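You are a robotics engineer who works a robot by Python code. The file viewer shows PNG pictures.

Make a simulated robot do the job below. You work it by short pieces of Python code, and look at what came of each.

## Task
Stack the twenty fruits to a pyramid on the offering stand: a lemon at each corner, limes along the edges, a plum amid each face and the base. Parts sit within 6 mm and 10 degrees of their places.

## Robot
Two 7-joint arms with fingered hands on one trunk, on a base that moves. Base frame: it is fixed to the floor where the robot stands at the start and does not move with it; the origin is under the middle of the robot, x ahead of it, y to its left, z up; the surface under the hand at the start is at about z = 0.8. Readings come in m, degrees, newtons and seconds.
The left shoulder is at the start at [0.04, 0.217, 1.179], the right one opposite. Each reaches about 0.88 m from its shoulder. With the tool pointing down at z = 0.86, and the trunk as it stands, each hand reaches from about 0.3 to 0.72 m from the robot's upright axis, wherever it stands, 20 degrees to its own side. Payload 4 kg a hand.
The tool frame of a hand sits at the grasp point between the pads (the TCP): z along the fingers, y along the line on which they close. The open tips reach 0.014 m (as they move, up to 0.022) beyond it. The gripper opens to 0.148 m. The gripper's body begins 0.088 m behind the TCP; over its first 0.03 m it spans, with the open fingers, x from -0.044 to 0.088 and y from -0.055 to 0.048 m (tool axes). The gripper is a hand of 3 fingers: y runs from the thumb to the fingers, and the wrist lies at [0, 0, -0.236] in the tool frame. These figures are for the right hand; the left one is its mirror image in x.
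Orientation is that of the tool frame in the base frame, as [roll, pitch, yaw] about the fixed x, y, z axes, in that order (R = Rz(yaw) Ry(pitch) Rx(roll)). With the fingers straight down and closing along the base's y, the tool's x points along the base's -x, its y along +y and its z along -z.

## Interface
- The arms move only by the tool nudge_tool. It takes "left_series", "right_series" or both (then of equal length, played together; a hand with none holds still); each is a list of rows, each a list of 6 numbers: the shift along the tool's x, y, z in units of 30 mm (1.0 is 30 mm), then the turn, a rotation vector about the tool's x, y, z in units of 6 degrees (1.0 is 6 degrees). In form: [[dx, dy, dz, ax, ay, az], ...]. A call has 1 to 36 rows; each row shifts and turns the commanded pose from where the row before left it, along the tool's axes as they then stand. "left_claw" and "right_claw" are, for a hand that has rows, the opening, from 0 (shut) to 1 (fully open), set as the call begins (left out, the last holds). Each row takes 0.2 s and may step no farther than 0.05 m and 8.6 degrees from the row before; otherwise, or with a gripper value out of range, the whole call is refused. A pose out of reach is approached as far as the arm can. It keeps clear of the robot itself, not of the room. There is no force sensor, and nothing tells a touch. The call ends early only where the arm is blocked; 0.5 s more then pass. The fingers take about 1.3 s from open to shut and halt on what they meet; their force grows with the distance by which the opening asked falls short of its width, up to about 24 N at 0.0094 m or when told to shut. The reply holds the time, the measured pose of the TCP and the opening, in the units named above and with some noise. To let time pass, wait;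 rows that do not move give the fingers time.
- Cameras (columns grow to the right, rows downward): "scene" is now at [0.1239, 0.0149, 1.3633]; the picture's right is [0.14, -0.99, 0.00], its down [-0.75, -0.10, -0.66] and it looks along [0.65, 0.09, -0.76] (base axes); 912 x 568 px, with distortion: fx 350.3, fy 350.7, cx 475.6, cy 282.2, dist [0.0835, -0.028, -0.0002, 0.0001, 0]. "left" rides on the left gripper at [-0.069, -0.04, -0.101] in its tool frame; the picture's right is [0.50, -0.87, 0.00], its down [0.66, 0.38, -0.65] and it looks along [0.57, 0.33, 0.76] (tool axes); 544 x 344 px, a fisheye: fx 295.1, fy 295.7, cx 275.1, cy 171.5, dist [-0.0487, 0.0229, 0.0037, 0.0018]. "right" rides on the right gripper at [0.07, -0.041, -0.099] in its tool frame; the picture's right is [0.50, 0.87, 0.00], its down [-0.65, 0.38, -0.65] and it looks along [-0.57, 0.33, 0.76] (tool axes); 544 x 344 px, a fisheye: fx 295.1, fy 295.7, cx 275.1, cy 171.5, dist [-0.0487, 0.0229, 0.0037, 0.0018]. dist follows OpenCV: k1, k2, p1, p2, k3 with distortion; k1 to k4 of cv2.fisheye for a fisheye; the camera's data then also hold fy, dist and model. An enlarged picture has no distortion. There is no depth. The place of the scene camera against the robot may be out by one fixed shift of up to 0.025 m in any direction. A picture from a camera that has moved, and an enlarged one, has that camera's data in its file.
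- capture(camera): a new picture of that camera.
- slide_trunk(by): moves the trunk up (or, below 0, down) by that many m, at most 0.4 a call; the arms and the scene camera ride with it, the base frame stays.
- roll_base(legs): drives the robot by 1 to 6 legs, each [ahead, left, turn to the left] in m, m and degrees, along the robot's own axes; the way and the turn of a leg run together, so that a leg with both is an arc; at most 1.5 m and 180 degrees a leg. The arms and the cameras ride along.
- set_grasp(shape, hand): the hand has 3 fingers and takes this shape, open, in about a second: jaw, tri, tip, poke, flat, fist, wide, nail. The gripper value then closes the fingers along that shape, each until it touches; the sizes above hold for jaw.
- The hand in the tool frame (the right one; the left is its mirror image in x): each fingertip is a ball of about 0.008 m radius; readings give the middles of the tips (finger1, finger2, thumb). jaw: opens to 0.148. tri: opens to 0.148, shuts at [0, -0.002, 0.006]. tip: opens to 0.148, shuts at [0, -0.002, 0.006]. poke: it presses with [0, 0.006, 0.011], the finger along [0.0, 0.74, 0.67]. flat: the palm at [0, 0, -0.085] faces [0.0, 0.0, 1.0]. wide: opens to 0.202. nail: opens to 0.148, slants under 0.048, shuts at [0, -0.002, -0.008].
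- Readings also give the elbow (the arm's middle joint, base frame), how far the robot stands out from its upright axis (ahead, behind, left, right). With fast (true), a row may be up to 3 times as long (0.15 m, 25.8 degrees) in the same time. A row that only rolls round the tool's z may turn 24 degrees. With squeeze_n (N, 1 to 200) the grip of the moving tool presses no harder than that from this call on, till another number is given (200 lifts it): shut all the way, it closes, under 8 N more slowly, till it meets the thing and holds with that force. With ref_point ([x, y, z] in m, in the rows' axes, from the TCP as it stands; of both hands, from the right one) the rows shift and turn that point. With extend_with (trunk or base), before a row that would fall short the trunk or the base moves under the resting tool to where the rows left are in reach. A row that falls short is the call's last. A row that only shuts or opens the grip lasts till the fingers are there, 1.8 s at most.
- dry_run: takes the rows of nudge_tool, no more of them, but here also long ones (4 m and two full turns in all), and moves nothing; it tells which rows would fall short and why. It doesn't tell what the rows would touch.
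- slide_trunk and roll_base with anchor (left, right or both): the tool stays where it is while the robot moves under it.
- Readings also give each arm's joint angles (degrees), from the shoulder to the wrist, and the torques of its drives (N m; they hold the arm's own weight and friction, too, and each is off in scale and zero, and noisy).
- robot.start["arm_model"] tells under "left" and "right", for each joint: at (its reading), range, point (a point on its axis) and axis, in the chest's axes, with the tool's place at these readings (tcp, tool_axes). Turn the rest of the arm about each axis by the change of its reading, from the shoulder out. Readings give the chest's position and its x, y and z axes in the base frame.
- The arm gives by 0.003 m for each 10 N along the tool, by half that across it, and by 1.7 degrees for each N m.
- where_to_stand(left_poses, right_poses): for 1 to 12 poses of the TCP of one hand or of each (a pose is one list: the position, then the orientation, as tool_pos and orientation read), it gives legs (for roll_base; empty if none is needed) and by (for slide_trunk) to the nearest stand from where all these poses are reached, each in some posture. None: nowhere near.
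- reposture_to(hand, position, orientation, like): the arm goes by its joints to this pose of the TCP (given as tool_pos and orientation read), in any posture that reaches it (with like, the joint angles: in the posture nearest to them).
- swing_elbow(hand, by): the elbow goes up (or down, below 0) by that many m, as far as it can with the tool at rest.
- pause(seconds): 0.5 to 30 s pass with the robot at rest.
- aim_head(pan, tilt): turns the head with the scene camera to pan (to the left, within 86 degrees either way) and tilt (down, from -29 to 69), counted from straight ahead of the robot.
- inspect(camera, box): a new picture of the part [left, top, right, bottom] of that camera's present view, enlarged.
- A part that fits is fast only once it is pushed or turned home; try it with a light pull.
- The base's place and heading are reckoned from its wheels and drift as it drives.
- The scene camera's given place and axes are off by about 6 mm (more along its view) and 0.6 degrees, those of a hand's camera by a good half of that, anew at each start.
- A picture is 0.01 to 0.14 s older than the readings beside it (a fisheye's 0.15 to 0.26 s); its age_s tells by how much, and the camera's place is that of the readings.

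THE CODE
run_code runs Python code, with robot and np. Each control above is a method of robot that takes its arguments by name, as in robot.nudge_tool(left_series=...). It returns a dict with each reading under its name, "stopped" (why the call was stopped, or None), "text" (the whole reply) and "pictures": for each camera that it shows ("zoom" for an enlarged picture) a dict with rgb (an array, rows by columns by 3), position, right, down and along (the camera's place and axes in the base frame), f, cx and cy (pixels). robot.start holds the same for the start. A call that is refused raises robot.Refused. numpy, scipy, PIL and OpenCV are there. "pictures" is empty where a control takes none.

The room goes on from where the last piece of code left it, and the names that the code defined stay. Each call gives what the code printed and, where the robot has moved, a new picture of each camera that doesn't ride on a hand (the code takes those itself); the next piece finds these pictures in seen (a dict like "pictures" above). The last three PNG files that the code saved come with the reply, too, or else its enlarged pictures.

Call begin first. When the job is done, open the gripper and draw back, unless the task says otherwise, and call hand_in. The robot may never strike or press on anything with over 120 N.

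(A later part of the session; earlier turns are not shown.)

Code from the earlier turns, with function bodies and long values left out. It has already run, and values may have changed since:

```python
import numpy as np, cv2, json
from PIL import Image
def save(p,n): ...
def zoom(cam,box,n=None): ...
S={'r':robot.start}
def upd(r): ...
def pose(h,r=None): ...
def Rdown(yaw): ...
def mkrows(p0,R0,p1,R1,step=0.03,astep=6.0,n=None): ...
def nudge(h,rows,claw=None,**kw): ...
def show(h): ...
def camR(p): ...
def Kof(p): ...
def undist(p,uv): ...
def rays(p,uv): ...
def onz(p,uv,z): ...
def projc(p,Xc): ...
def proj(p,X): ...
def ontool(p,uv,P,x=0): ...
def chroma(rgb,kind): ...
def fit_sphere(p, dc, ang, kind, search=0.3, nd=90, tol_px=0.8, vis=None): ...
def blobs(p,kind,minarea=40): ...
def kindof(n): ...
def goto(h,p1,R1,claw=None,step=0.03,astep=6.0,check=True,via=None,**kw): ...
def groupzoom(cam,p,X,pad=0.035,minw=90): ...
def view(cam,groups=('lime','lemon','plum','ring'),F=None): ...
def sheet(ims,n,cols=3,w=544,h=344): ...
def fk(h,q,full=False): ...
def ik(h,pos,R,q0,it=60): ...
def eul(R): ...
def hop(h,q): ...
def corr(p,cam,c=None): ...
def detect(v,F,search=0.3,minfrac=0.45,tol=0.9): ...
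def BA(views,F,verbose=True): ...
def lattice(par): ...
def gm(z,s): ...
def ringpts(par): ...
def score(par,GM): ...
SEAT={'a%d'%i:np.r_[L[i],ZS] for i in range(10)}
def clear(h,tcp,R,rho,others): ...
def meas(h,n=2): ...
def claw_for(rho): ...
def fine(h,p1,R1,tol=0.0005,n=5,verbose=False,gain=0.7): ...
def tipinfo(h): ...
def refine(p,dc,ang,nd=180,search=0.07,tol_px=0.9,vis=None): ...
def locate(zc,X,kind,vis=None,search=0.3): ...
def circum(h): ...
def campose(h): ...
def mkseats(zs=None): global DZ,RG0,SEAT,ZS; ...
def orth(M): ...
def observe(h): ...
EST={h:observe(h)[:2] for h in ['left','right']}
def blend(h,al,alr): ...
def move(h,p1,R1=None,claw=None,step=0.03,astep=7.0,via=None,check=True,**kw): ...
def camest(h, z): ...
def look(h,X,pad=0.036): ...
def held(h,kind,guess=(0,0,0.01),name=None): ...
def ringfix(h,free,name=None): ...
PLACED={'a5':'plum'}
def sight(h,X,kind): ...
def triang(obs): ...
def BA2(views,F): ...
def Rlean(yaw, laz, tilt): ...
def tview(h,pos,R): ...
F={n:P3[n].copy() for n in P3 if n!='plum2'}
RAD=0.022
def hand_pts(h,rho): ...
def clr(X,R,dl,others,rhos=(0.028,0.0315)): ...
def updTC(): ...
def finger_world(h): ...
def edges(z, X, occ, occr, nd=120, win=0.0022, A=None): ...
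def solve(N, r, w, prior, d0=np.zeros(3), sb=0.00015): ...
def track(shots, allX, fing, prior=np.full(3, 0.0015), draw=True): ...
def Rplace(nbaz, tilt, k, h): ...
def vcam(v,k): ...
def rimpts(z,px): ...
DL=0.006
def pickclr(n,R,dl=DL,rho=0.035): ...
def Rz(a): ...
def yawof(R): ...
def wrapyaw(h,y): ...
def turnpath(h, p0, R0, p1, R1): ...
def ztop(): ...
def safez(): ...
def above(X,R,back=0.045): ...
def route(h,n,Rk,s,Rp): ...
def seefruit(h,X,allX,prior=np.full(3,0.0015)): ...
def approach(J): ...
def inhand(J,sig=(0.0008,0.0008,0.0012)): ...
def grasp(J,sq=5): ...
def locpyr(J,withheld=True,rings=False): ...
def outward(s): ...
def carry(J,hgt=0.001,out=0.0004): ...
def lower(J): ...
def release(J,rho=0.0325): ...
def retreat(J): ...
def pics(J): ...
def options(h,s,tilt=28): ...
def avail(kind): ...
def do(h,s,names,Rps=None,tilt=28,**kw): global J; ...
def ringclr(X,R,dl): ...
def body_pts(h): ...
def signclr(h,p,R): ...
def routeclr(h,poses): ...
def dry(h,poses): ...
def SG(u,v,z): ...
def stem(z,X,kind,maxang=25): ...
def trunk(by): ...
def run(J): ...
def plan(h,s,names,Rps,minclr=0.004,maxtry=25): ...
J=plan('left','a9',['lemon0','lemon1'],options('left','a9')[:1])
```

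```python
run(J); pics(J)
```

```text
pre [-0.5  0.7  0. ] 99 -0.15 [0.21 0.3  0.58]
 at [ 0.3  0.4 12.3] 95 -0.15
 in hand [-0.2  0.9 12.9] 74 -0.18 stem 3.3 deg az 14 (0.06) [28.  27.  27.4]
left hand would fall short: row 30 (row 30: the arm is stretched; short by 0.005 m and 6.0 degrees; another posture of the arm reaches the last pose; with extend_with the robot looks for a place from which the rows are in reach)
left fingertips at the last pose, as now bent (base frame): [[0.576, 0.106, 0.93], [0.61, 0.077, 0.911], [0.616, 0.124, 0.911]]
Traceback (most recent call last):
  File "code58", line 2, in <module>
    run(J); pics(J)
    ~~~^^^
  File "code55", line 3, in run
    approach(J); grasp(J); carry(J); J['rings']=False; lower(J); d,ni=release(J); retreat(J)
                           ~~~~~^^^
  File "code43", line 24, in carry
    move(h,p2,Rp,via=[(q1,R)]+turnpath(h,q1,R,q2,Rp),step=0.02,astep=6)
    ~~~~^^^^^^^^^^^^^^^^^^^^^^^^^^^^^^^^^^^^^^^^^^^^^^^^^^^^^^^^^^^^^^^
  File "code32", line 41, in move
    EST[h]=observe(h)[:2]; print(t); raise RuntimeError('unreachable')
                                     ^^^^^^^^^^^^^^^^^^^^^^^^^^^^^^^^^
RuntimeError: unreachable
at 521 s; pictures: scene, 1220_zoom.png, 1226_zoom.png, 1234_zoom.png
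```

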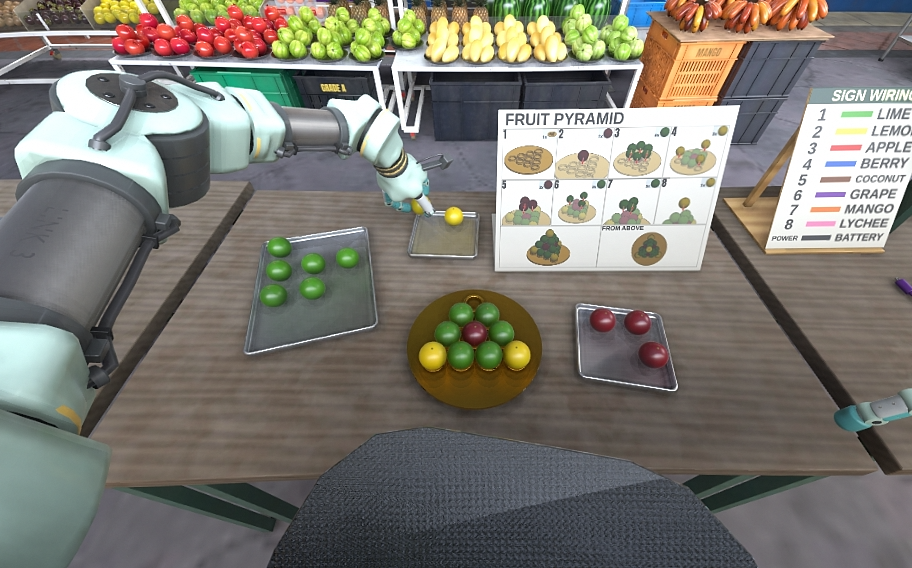

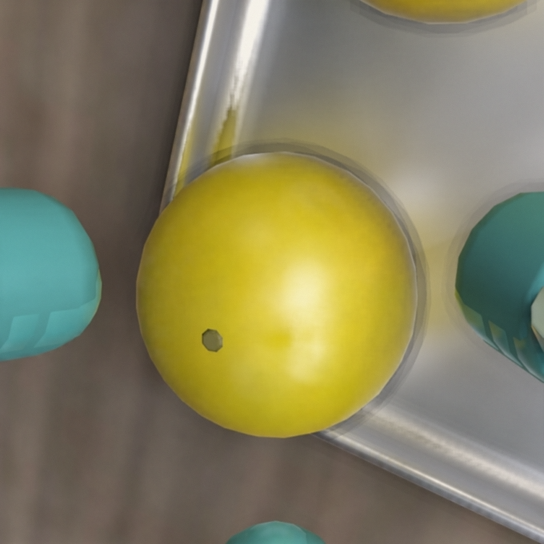

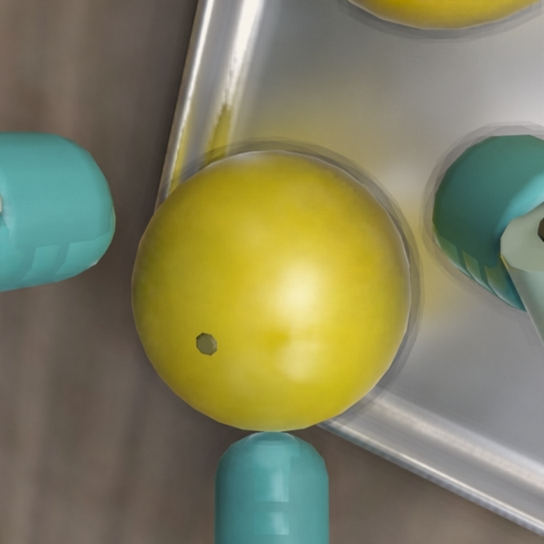

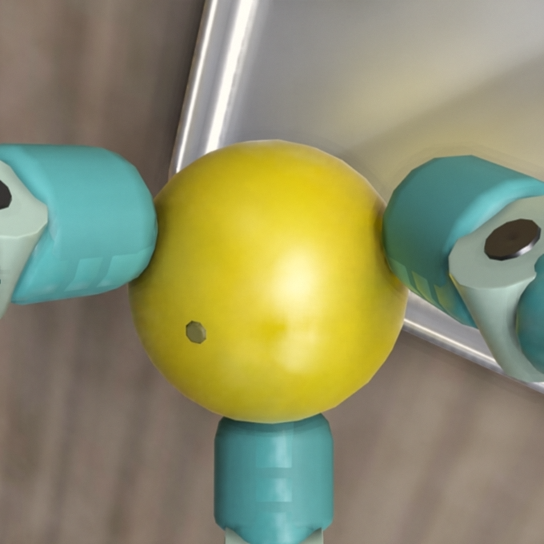

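```python
a,R=EST['left']; q1=a.copy(); q1[2]=0.93; m1=np.array([0.60,0.22,0.93]); m2=np.array([0.53,0.13,0.93])
w=[(q1,R),(m1,R)]+turnpath('left',m1,R,m2,J['Rp'])
print(routeclr('left',w))
move('left',w[-1][0],w[-1][1],via=w[:-1],step=0.02,astep=6); show('left')
carry(J); J['rings']=False; lower(J); d,ni=release(J); retreat(J); pics(J)
```

```text
(np.float64(0.06802679549603707), np.float64(0.10949694242195218))
left [0.5317, 0.1277, 0.9286] [165.4, 23.9, -23.4] 0.0385 [87.0, 24.7, -90.6, 75.1, -112.5, 126.2, 77.4] t 531.9
 in hand [-0.4  1.2 13.4] 72 -0.18 stem 0.4 deg az 180 (0.08) [29.  26.2 26.2]
 pyr [ 0.6  0.6 -0.1] n186 b-0.12 sd[0.27 0.27 0.49]
 pyr [ 0.  -0.2  0.3] n167 b-0.14 sd[0.27 0.28 0.48]
 pyr [ 0.2 -0.7  0.2] n161 b-0.15 sd[0.27 0.28 0.47]
 err [0.1 0.7 0.1]
 let go: off seat [ 0.4 -0.1 -0.3] 68 stem 5.3 az -122 (0.07) [32.2 32.4 33.3]
at 545 s; pictures: scene, a.png
```

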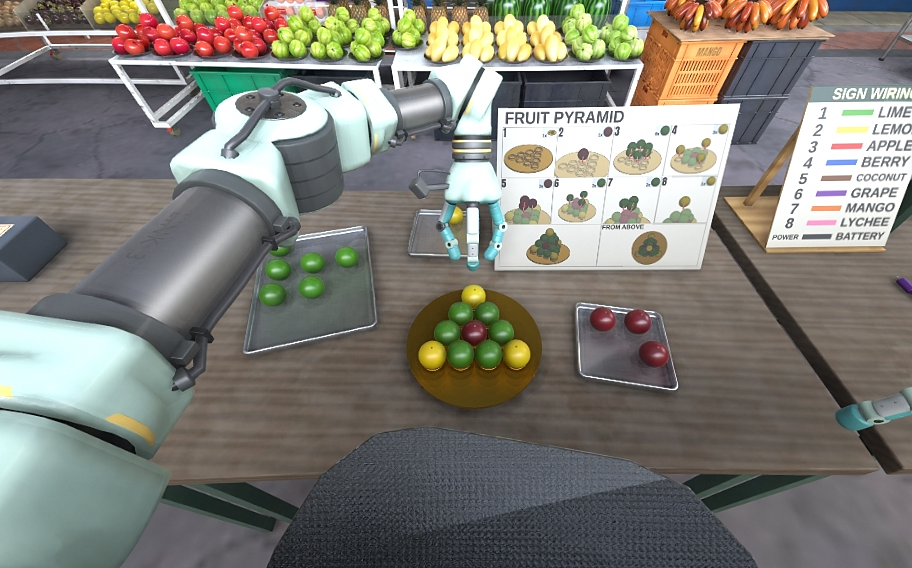

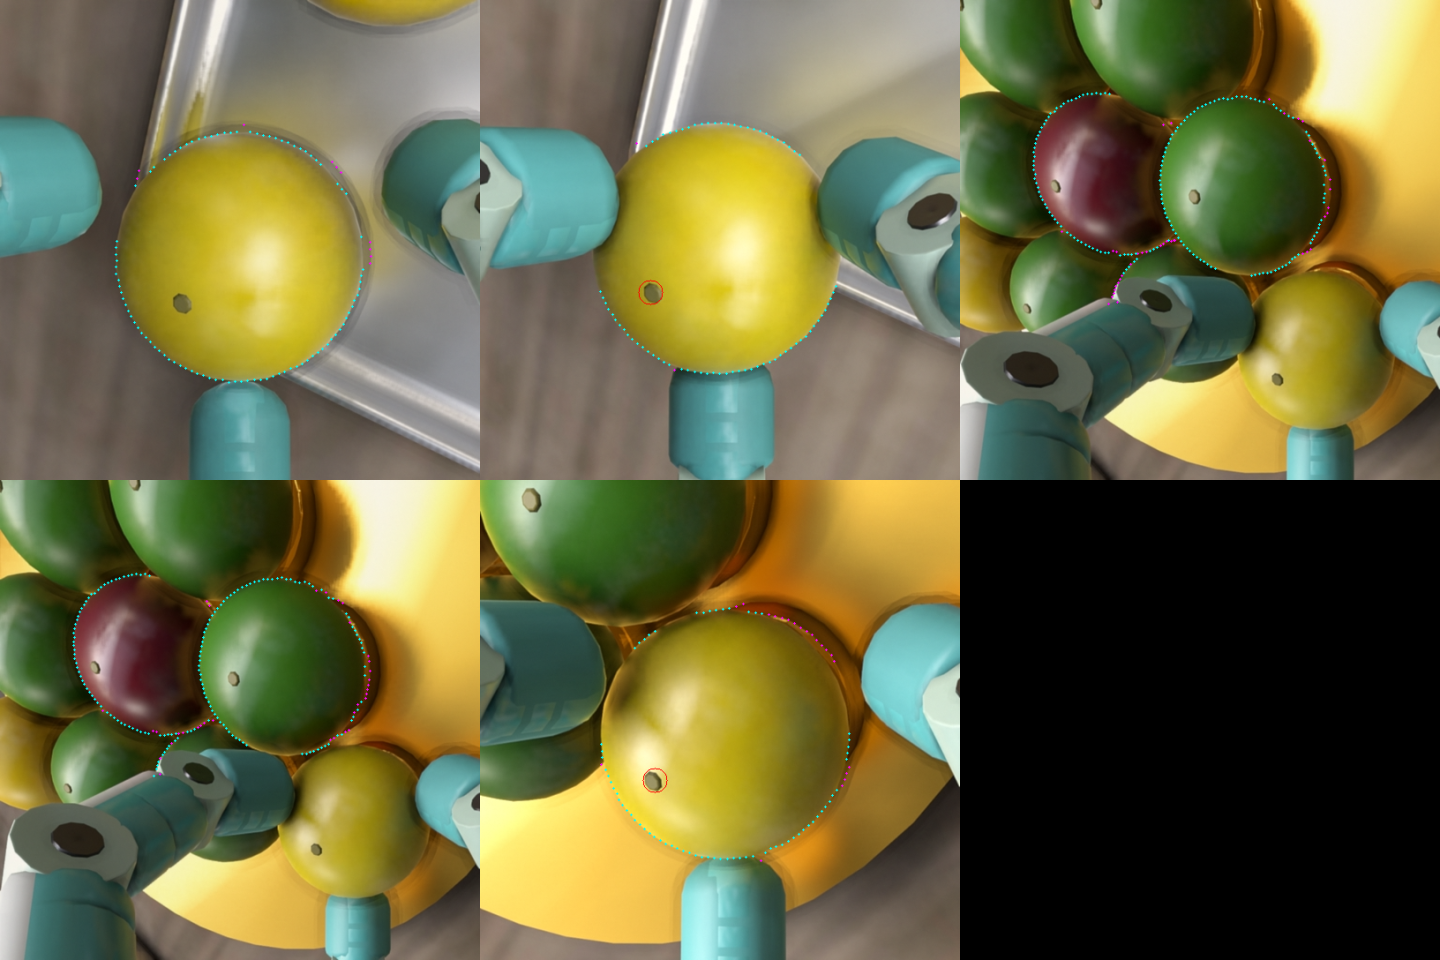

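```python
def goR(h,p1,R1,**kw):
    a,R=EST[h]; w=turnpath(h,a,R,p1,R1); m=routeclr(h,w)
    if m[0]<0.012 or m[1]<0.01: raise RuntimeError('too near %s'%(m,))
    return move(h,w[-1][0],w[-1][1],via=w[:-1],**kw)
a,R=EST['left']; move('left',(0.56,0.2,0.97),R)
goR('left',np.array([0.50,0.42,1.0]),Rdown(100))
def survey(cam='scene',name='a.png',keys=None,pad=0.03):
    allX=[SEAT[k] for k in PLACED]
    if cam=='scene':
        p=corr(robot.capture(camera='scene')['pictures']['scene'],'scene'); z=corr(groupzoom('scene',p,allX,pad=pad),'scene'); fing=(np.zeros((0,3)),np.zeros(0))
    else: z=look(cam,allX,pad=pad); fing=finger_world(cam)
    d,ni,b,sd,ims=track([(z,allX)],allX,fing,np.full(3,0.002)); print(cam,'common',(d*1000).round(1),ni)
    vis=ims[0]; out={}
    for k in (keys or PLACED):
        X=SEAT[k]+d; dk,nk,bk,sk,_=track([(z,[X])],[Y+d for Y in allX],fing,np.full(3,0.001))
        top=X+dk+[0,0,RAD]; v=top-z['position']; D=np.linalg.norm(v); v/=D; w=np.array([Y+d for Y in allX if np.linalg.norm(Y-SEAT[k])>0.005])-z['position']; t=w@v
        hid=((np.sqrt(np.maximum((w**2).sum(1)-t**2,0))<RAD+0.003)&(t<D)).any()
        st=None if hid else stem(z,X+dk,PLACED[k],15)
        if st: cv2.circle(vis,tuple(int(x) for x in st[3]),9,(255,0,0),1)
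        print(' ',k,PLACED[k],(dk*1000).round(1),nk,'' if hid else 'stem %.1f az %.0f (%.2f)'%st[:3]); out[k]=(dk,nk,st)
    if name: Image.fromarray(vis).save(name)
    return out,vis
survey();
```

```text
scene common [-0.3  0.3  0.6] 699
  a5 plum [-0.1  0.   0.1] 54 stem 3.5 az -90 (0.09)
  a1 lime [0.  0.1 0.1] 66 stem 2.5 az -151 (0.10)
  a4 lime [ 0.1 -0.2  0.1] 75 stem 4.0 az -112 (0.10)
  a7 lime [0.1 0.1 0.1] 72 stem 1.9 az -140 (0.10)
  a2 lime [-0.2 -0.  -0. ] 71 stem 2.3 az 122 (0.10)
  a8 lime [-0.1 -0.1  0. ] 71 stem 5.0 az -174 (0.09)
  a6 lime [0.1 0.1 0.1] 69 stem 0.9 az -146 (0.10)
  a3 lemon [-0.1 -0.  -0. ] 75 stem 5.8 az 100 (0.06)
  a0 lemon [-0.1 -0.4 -0.1] 79 stem 1.5 az -99 (0.06)
  a9 lemon [0.2 0.  0.2] 75 stem 7.3 az -125 (0.04)
at 550 s; pictures: scene, a.png
```

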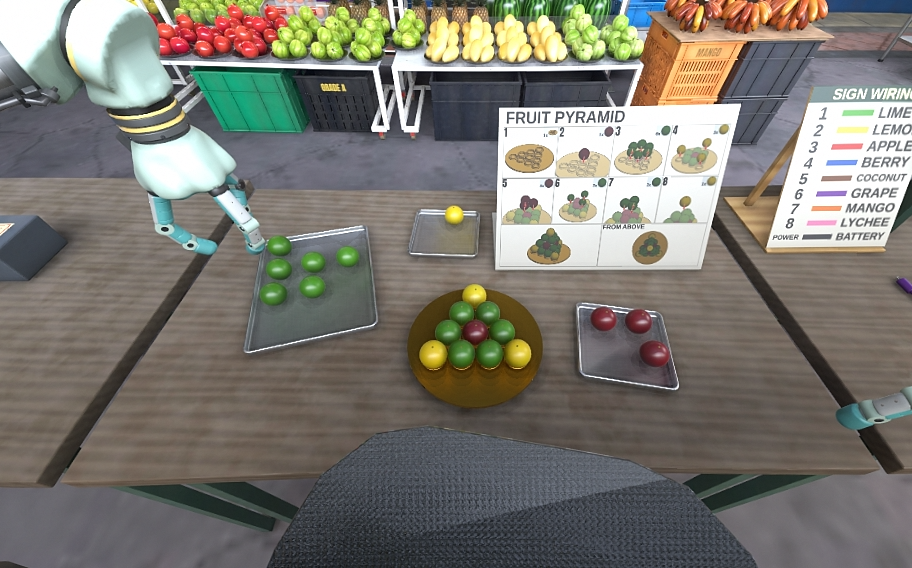

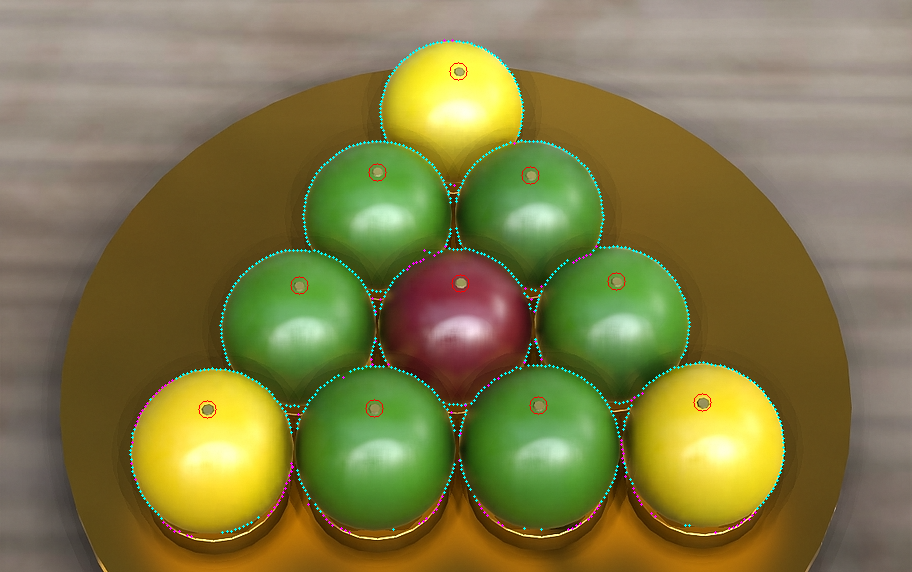

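```python
carry.__defaults__=(0.0006,0.0001)
def lower(J):
    h,tgt=J['h'],J['tgt']; a,R=EST[h]
    move(h,tgt+J['d']+J['up']*0.0012-R.apply(J['g']),R,step=0.002)
    g,ni,im=inhand(J,sig=(0.0005,0.0005,0.0007))
    if ni>25 and np.linalg.norm(g-J['g'])<0.002: J['g']=g
    for it in range(5):
        d,ni,im=locpyr(J); a,R=EST[h]; e=a+R.apply(J['g'])-(tgt+d); print(' err',(e*1000).round(1))
        if (np.linalg.norm(e[:2])<0.00045 and -0.0007<e[2]<0.0005) or it==4: break
        move(h,a-e*0.9,R,step=0.002)
    J['d']=d; J['ims'].append(im)
def flat_options(h,s,tilt=0,las=(0,),top=2):
    oth=[SEAT[k] for k in PLACED]; c=sorted([(clr(SEAT[s],Rlean(y,la,tilt),DL,oth),y,la) for y in range(0,120,5) for la in las],reverse=True)
    print([(round(a*1000,1),y,la) for a,y,la in c[:4]]); y,la=c[0][1:]
    return [Rlean(yy,la,tilt) for yy in [y-120,y,y+120] if (-45<yy<200)]
J=plan('right','bL',['plum3','plum1','plum0'],flat_options('right','bL'))
approach(J); grasp(J); carry(J); lower(J); pics(J); zoom('scene',[405,270,545,390],'b.png');
```

```text
[(np.float64(15.8), 50, 0), (np.float64(15.7), 30, 0), (np.float64(15.7), 25, 0), (np.float64(15.4), 55, 0)]
  room: sign 0.164 body-fruit 0.044
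plan bL plum3 turn 0 yaw 50 -> 50 pick clr 13.4 seat clr 16.7 reach 0.425
 pre [ 0.6 -0.2 -0.1] 86 -0.18 [0.17 0.34 0.6 ]
 at [-0.6  0.1 11.8] 81 -0.19
 in hand [-0.5 -0.1 11.7] 72 -0.12 stem 0.9 deg az -63 (0.10) [28.3 26.3 27.7]
 in hand [-0.3  0.4 11.9] 72 -0.18 stem 1.7 deg az 166 (0.10) [27.3 27.1 27.1]
 pyr [0.4 0.2 0.1] n368 b-0.03 sd[0.08 0.1  0.32]
 pyr [ 0.6  0.5 -0.4] n359 b-0.03 sd[0.08 0.1  0.3 ]
 in hand [-0.4  0.  11.8] 75 -0.1 stem 0.4 deg az 180 (0.10) [27.3 27.1 27. ]
 pyr [ 0.5  0.9 -0.8] n373 b-0.08 sd[0.08 0.1  0.31]
 err [ 0.5 -0.6  2. ]
 pyr [ 0.3  0.1 -0.3] n366 b-0.05 sd[0.08 0.1  0.29]
 err [ 0.3  0.7 -0.2]
 pyr [ 0.4 -0.2 -0.5] n374 b-0.07 sd[0.08 0.09 0.29]
 err [-0.4  0.5  0.3]
 pyr [ 0.3  0.4 -0.3] n368 b-0.06 sd[0.08 0.1  0.31]
 err [ 0.  -0.6 -0.3]
 pyr [0.1 0.1 0.3] n363 b-0.04 sd[0.08 0.1  0.3 ]
 err [ 0.1  0.3 -0.7]
at 575 s; pictures: scene, a.png, b.png
```

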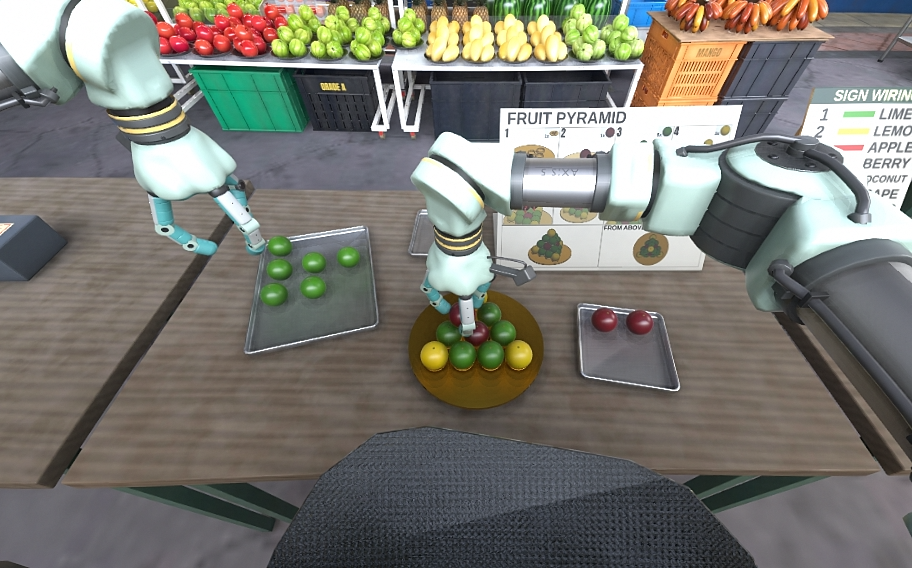

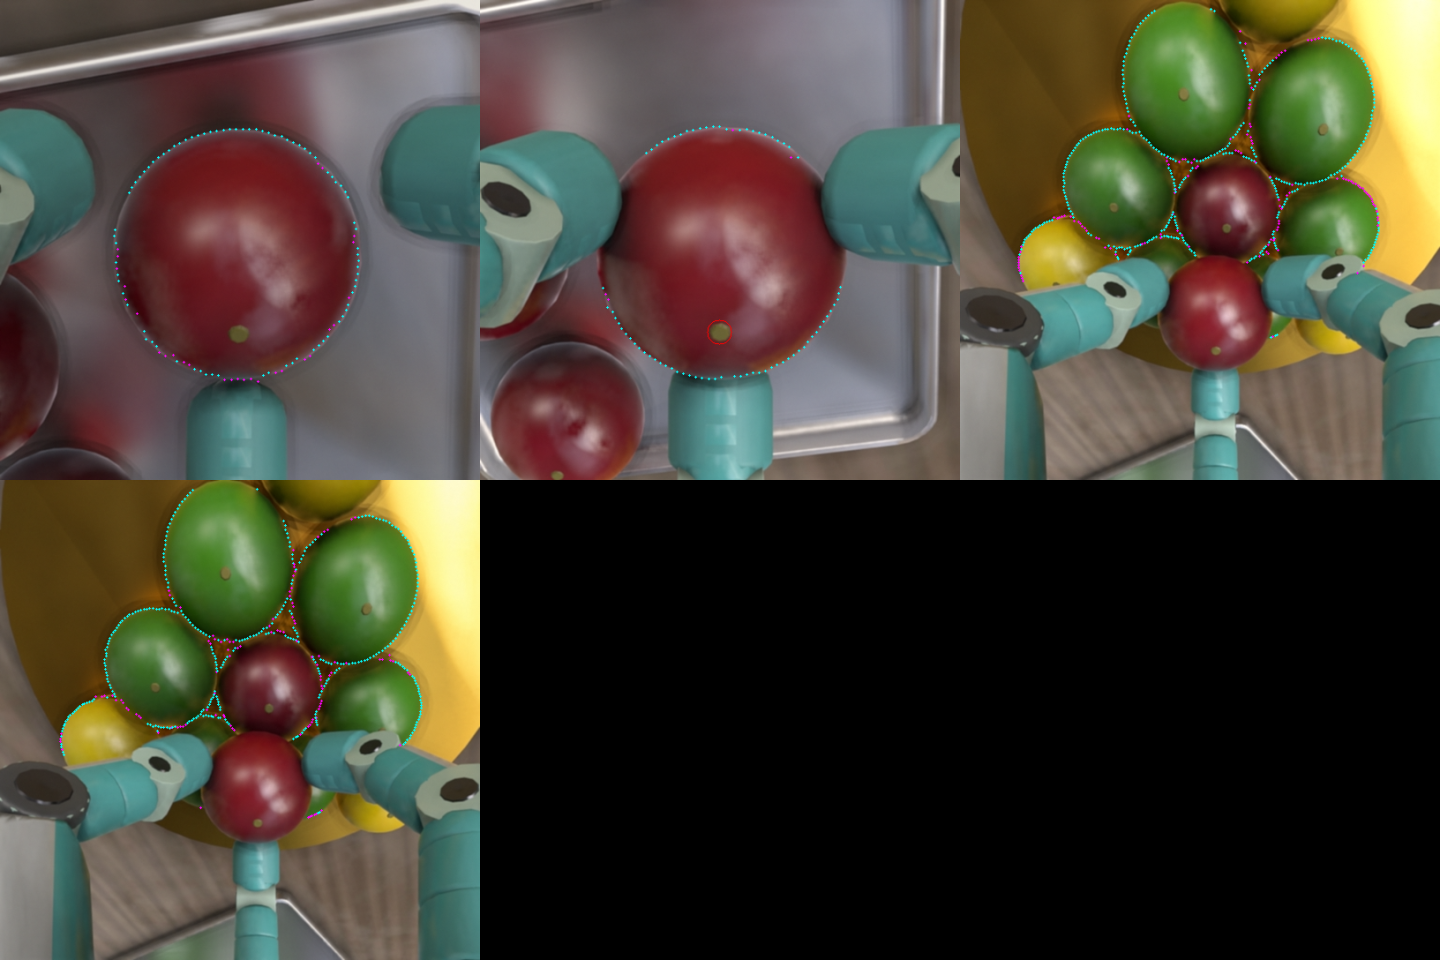

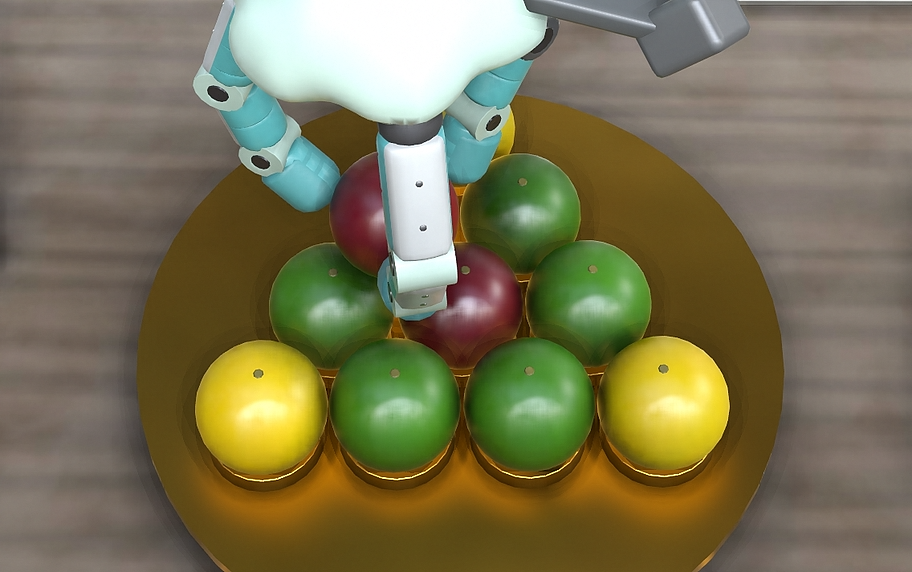

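```python
J['ims']=[]; release(J); retreat(J); pics(J)
```

```text
let go: off seat [-0.1 -0.1 -0.2] 92 stem 3.3 az -166 (0.10) [32.5 32.4 32.3]
at 581 s; pictures: scene, a.png
```

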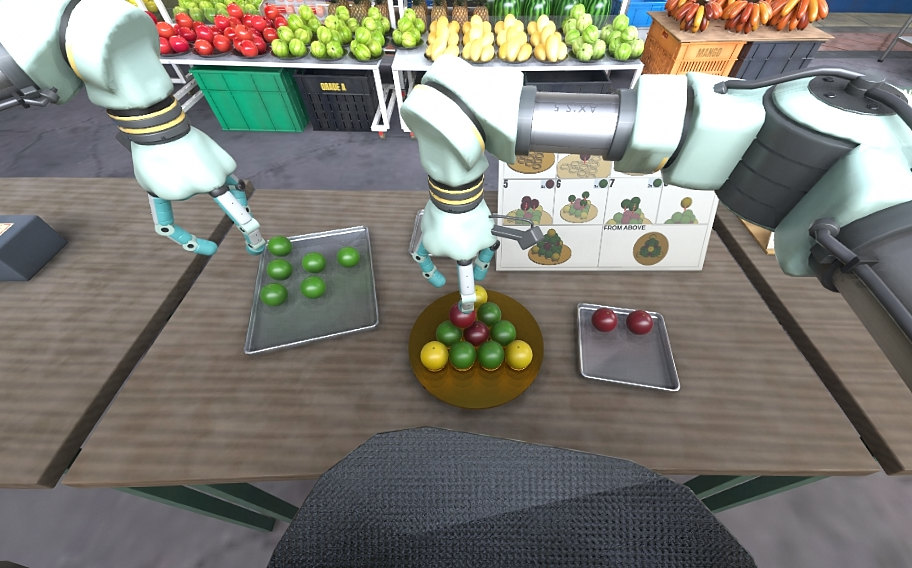

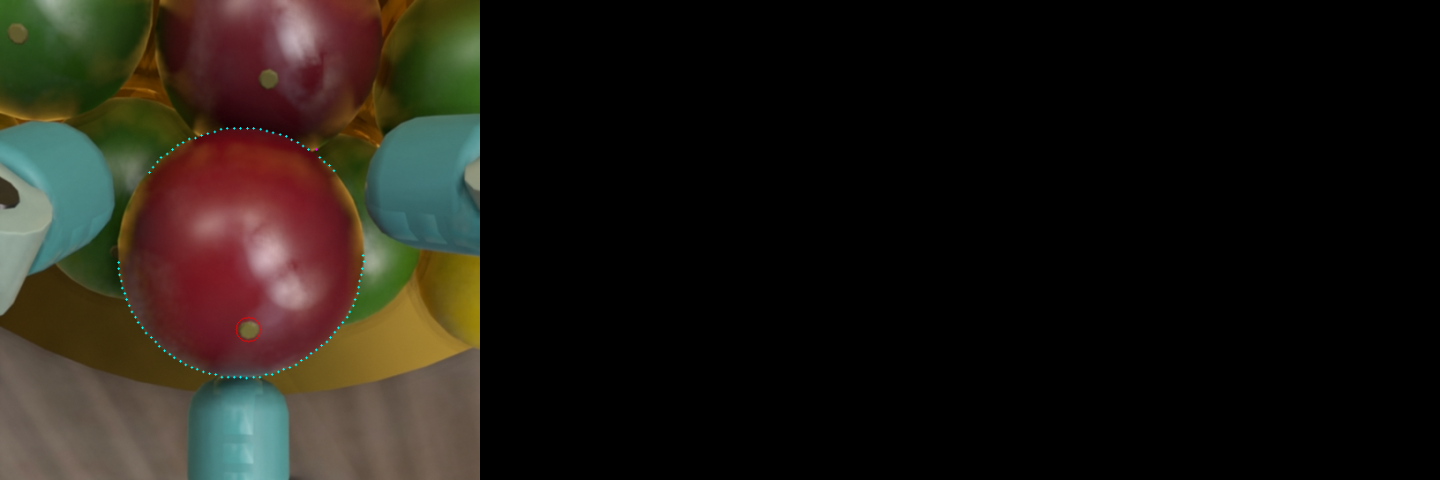

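```python
J=plan('right','bN',['plum1','plum0'],flat_options('right','bN')); run(J); pics(J)
```

```text
[(np.float64(8.2), 70, 0), (np.float64(6.3), 65, 0), (np.float64(5.8), 75, 0), (np.float64(3.9), 60, 0)]
  room: sign 0.100 body-fruit 0.044
plan bN plum0 turn 0 yaw 70 -> 70 pick clr 12.5 seat clr 8.3 reach 0.487
 pre [-0.3  0.2 -0.2] 98 -0.2 [0.15 0.34 0.58]
 at [ 0.1 -0.5 12.1] 93 -0.18
 in hand [-0.4 -1.2 12.5] 76 -0.2 stem 1.3 deg az 18 (0.09) [27.1 26.2 28. ]
 in hand [-0.5 -1.5 12.5] 66 -0.15 stem 0.9 deg az 27 (0.10) [27.1 26.2 28. ]
 pyr [0.4 0.8 0.8] n329 b-0.07 sd[0.08 0.12 0.32]
 pyr [ 0.3  1.2 -0. ] n326 b-0.10 sd[0.08 0.11 0.31]
 in hand [-0.5 -1.5 12.5] 69 -0.13 stem 2.0 deg az 0 (0.10) [26.  25.2 27.4]
 pyr [0.5 1.3 0.2] n335 b-0.10 sd[0.08 0.11 0.3 ]
 err [-0.6 -0.6  0.6]
 pyr [0.3 0.9 0.3] n330 b-0.10 sd[0.08 0.11 0.3 ]
 err [-0.2  0.2 -0.2]
 let go: off seat [-0.1 -0.1  0.4] 86 stem 2.6 az -18 (0.10) [31.9 32.  31.9]
at 609 s; pictures: scene, a.png
```

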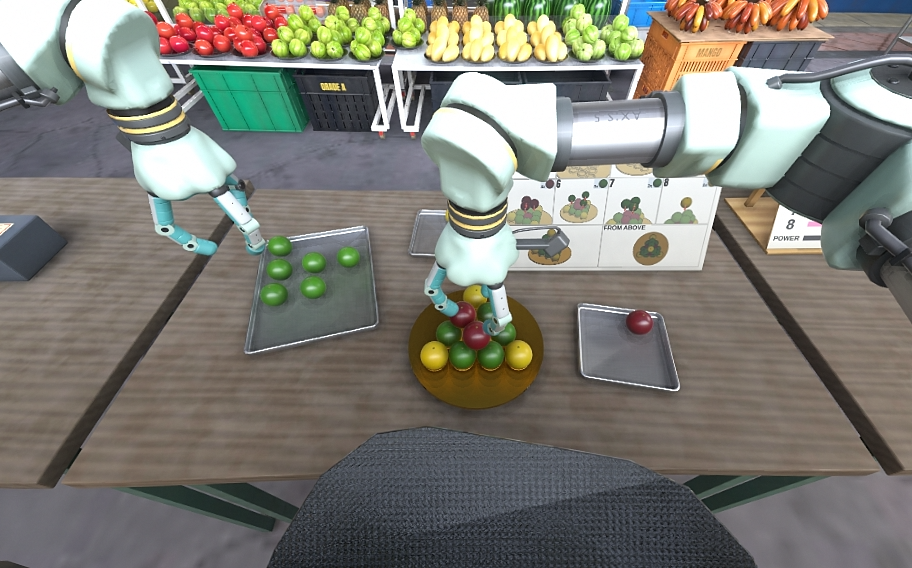

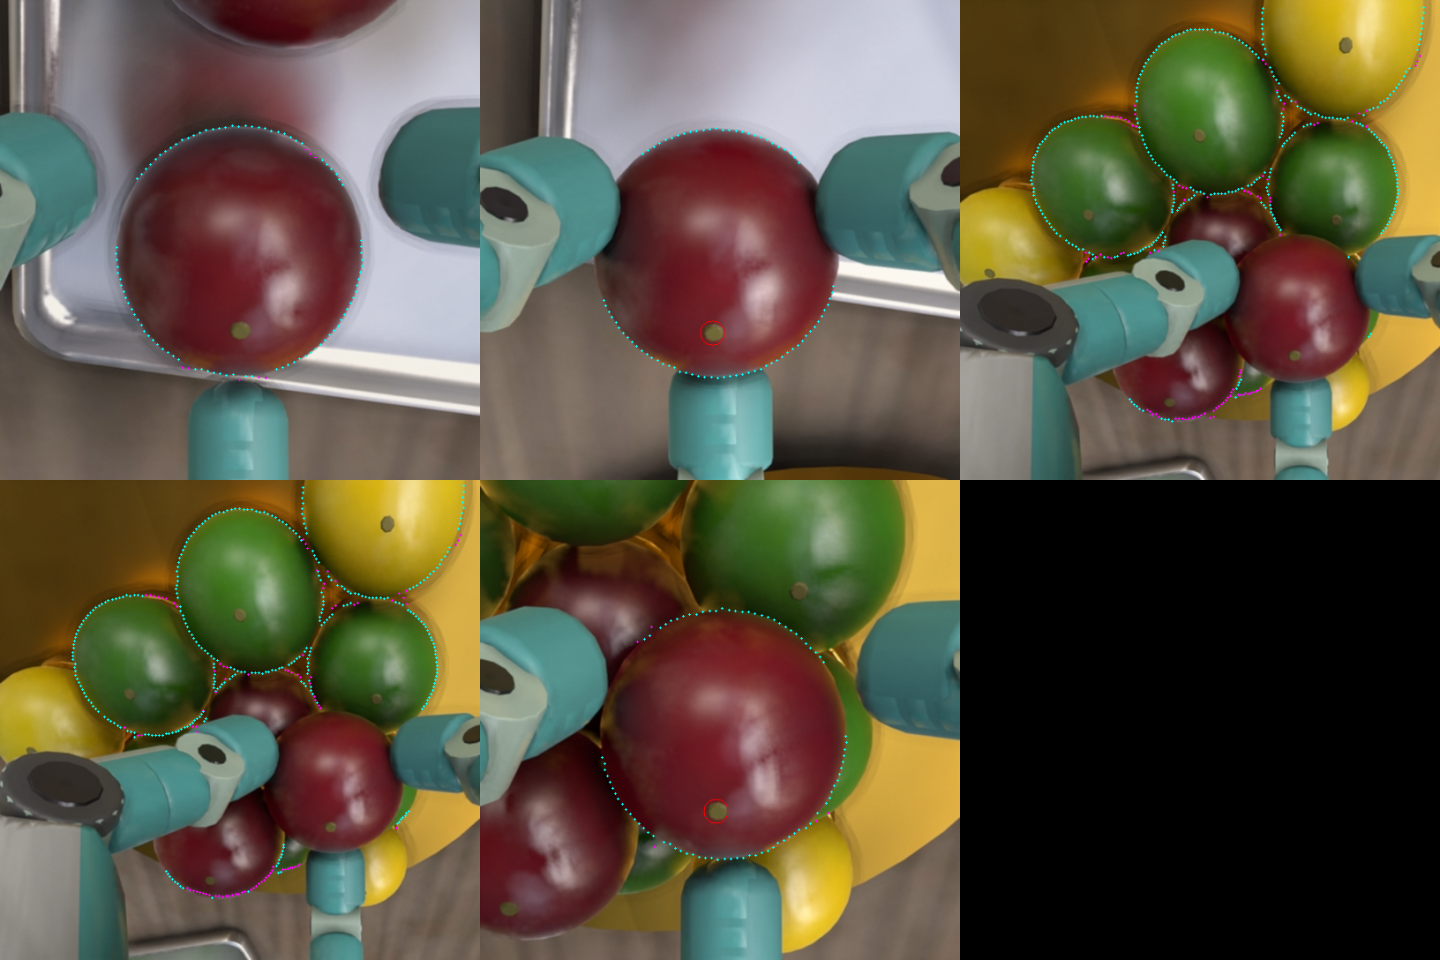

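```python
J=plan('right','bR',['plum1'],options('right','bR',30)); run(J); sheet(J['ims'],'b.png',cols=3,w=480,h=480)
a,R=EST['right']; move('right',(0.50,-0.15,0.99),R)
goR('right',np.array([0.36,-0.40,1.02]),Rdown(60))
survey();
```

```text
room: sign 0.113 body-fruit 0.044
plan bR plum1 turn -65 yaw 154 -> 219 pick clr 10.4 seat clr 3.4 reach 0.453
 pre [-0.5 -0.  -0. ] 112 -0.16 [0.22 0.28 0.58]
 at [ 0.2 -0.3 12.2] 97 -0.19
 in hand [-0.5 -0.6 12. ] 75 -0.19 stem 1.3 deg az 108 (0.08) [26.  26.3 27.4]
 in hand [-0.4 -0.6 12.3] 70 -0.17 stem 0.9 deg az -153 (0.05) [26.  26.3 27.4]
 pyr [ 0.2  0.1 -0.5] n315 b-0.15 sd[0.22 0.11 0.39]
 pyr [-0.  -0.  -0.5] n292 b-0.14 sd[0.22 0.1  0.39]
 in hand [-0.3 -0.7 12.4] 68 -0.11 stem 1.1 deg az -135 (0.05) [26.  26.3 27.4]
 pyr [ 0.6  0.2 -0.4] n293 b-0.09 sd[0.21 0.1  0.36]
 err [-0.5 -0.5  1. ]
 pyr [ 0.4  0.4 -0.1] n287 b-0.11 sd[0.21 0.1  0.36]
 err [-0.1 -0.6 -0.4]
 pyr [ 0.1 -0.1 -0.1] n281 b-0.10 sd[0.22 0.11 0.38]
 err [ 0.2  0.2 -0. ]
 let go: off seat [0.3 0.3 0.1] 84 stem 2.4 az 121 (0.05) [32.2 31.7 33.5]
scene common [-0.4  0.3  1. ] 660
  a5 plum [0. 0. 0.] 0 
  a1 lime [-0.1  0.1  0. ] 42 stem 2.4 az -135 (0.10)
  a4 lime [-0.  -0.1  0. ] 48 stem 4.3 az -114 (0.10)
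  a7 lime [0. 0. 0.] 0 
  a2 lime [-0.2 -0.  -0. ] 47 stem 2.4 az 114 (0.10)
  a8 lime [0. 0. 0.] 0 
  a6 lime [0.1 0.1 0.1] 42 stem 1.2 az 180 (0.10)
  a3 lemon [-0.1  0.  -0. ] 78 stem 5.7 az 97 (0.06)
  a0 lemon [-0.1 -0.4 -0.1] 80 stem 1.8 az -106 (0.06)
  a9 lemon [ 0.2 -0.   0.1] 71 stem 7.3 az -125 (0.04)
  bL plum [ 0.1 -0.1  0.1] 86 stem 4.0 az -176 (0.09)
  bN plum [-0.1 -0.1 -0.1] 105 stem 1.2 az 0 (0.09)
  bR plum [0.2 0.2 0.2] 87 stem 4.1 az 163 (0.09)
at 648 s; pictures: scene, b.png, a.png
```

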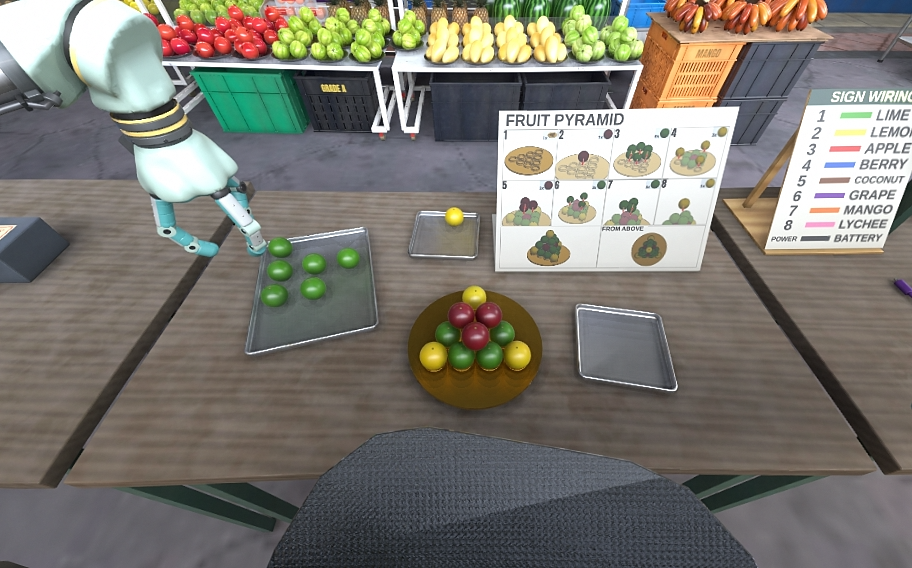

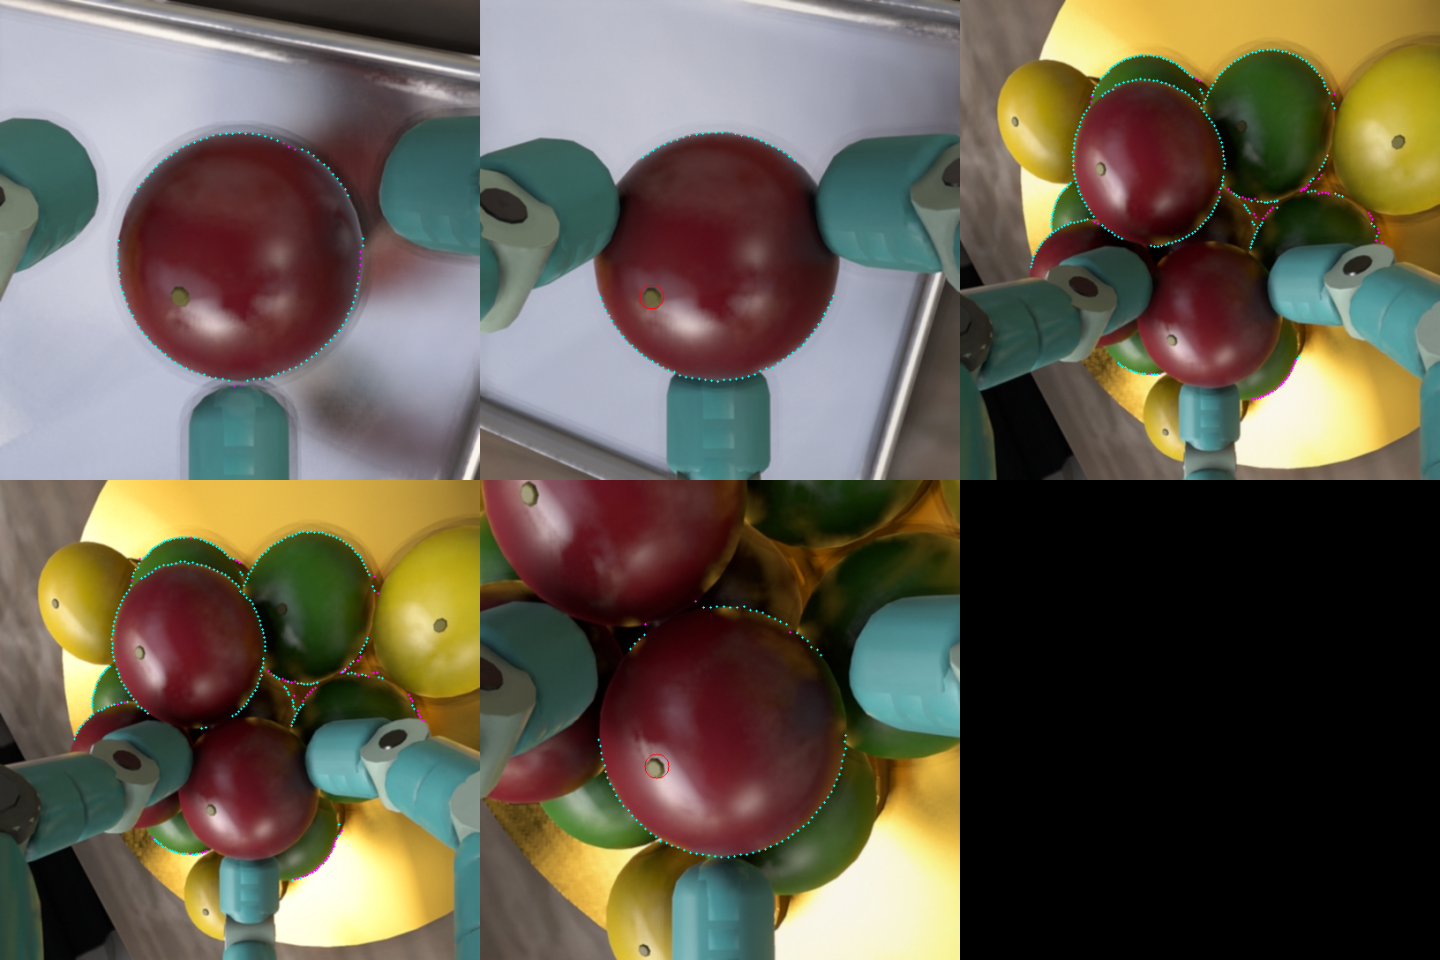

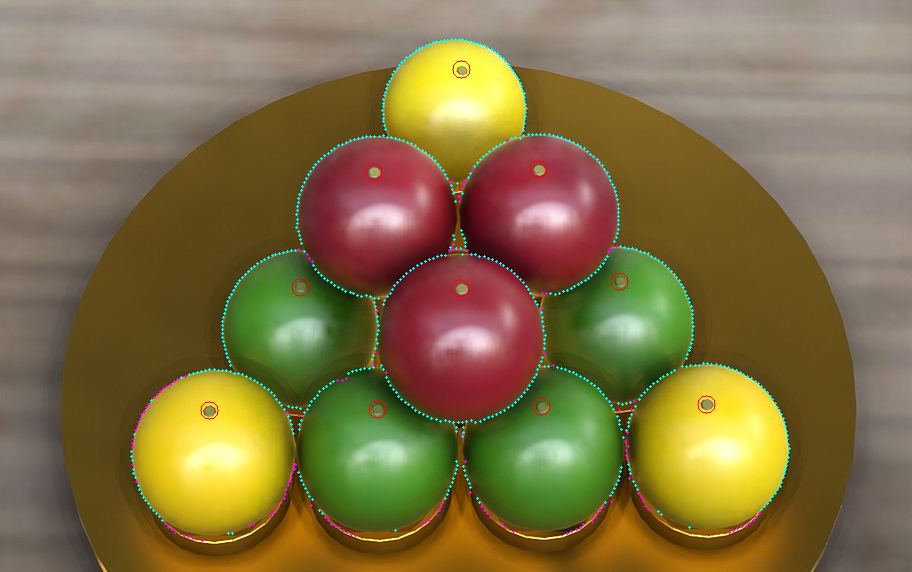

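```python
def premove(J):
    h=J['h']; a,R=EST[h]; q1=a.copy(); q1[2]=max(a[2],safez()); dy=abs(wrapyaw(h,yawof(J['Rp']))-wrapyaw(h,yawof(R)))
    if dy>80:
        m=np.array([0.54,0.27,q1[2]]); m2=np.array([0.52,0.20,q1[2]])
        w=[(q1,R),(m,R)]+turnpath(h,m,R,m2,J['Rp']); print('  pre-turn room',routeclr(h,w))
        move(h,w[-1][0],w[-1][1],via=w[:-1],step=0.02,astep=6)
def run(J):
    approach(J); grasp(J); premove(J); carry(J); J['rings']=False; lower(J); d,ni=release(J); retreat(J)
    if np.linalg.norm(d)>0.002 or ni<20: pics(J); raise RuntimeError('check the placement')
J=plan('left','bNR',['lime9','lime8','lime7','lime6'],options('left','bNR',30)); run(J); pics(J)
```

```text
room: sign 0.191 body-fruit 0.029
plan bNR lime9 turn -30 yaw 9 -> 39 pick clr 9.5 seat clr 3.4 reach 0.524
 pre [-1.7  0.  -0.2] 103 -0.21 [0.16 0.35 0.58]
 at [-0.9  0.7 12.6] 82 -0.2
 at [-0.1 -0.1 11.8] 79 -0.24
 in hand [ 0.2  1.2 11.7] 74 -0.25 stem 2.9 deg az 106 (0.08) [28.3 28.1 26.1]
 in hand [ 0.2  1.4 12.3] 74 -0.22 stem 3.5 deg az 144 (0.06) [28.3 28.1 26.1]
 pyr [-1.  -0.4 -0.1] n291 b-0.16 sd[0.12 0.27 0.41]
 pyr [-1.4 -0.9  0.1] n270 b-0.14 sd[0.14 0.24 0.38]
 in hand [ 0.3  1.4 12.4] 71 -0.18 stem 3.5 deg az 144 (0.05) [28.3 28.1 26.1]
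 pyr [-0.5 -0.5 -0.3] n277 b-0.14 sd[0.13 0.23 0.37]
 err [-1.3 -0.7  1.4]
 pyr [-0.4 -0.3 -0.2] n258 b-0.14 sd[0.14 0.23 0.36]
 err [-0.5 -0.8  0.2]
 pyr [-0.3 -0.4 -0.3] n250 b-0.14 sd[0.14 0.23 0.36]
 err [ 0.1 -0.1  0. ]
 let go: off seat [-0.2  0.   0.1] 85 stem 3.7 az 139 (0.05) [32.3 31.9 33.5]
at 682 s; pictures: scene, a.png
```

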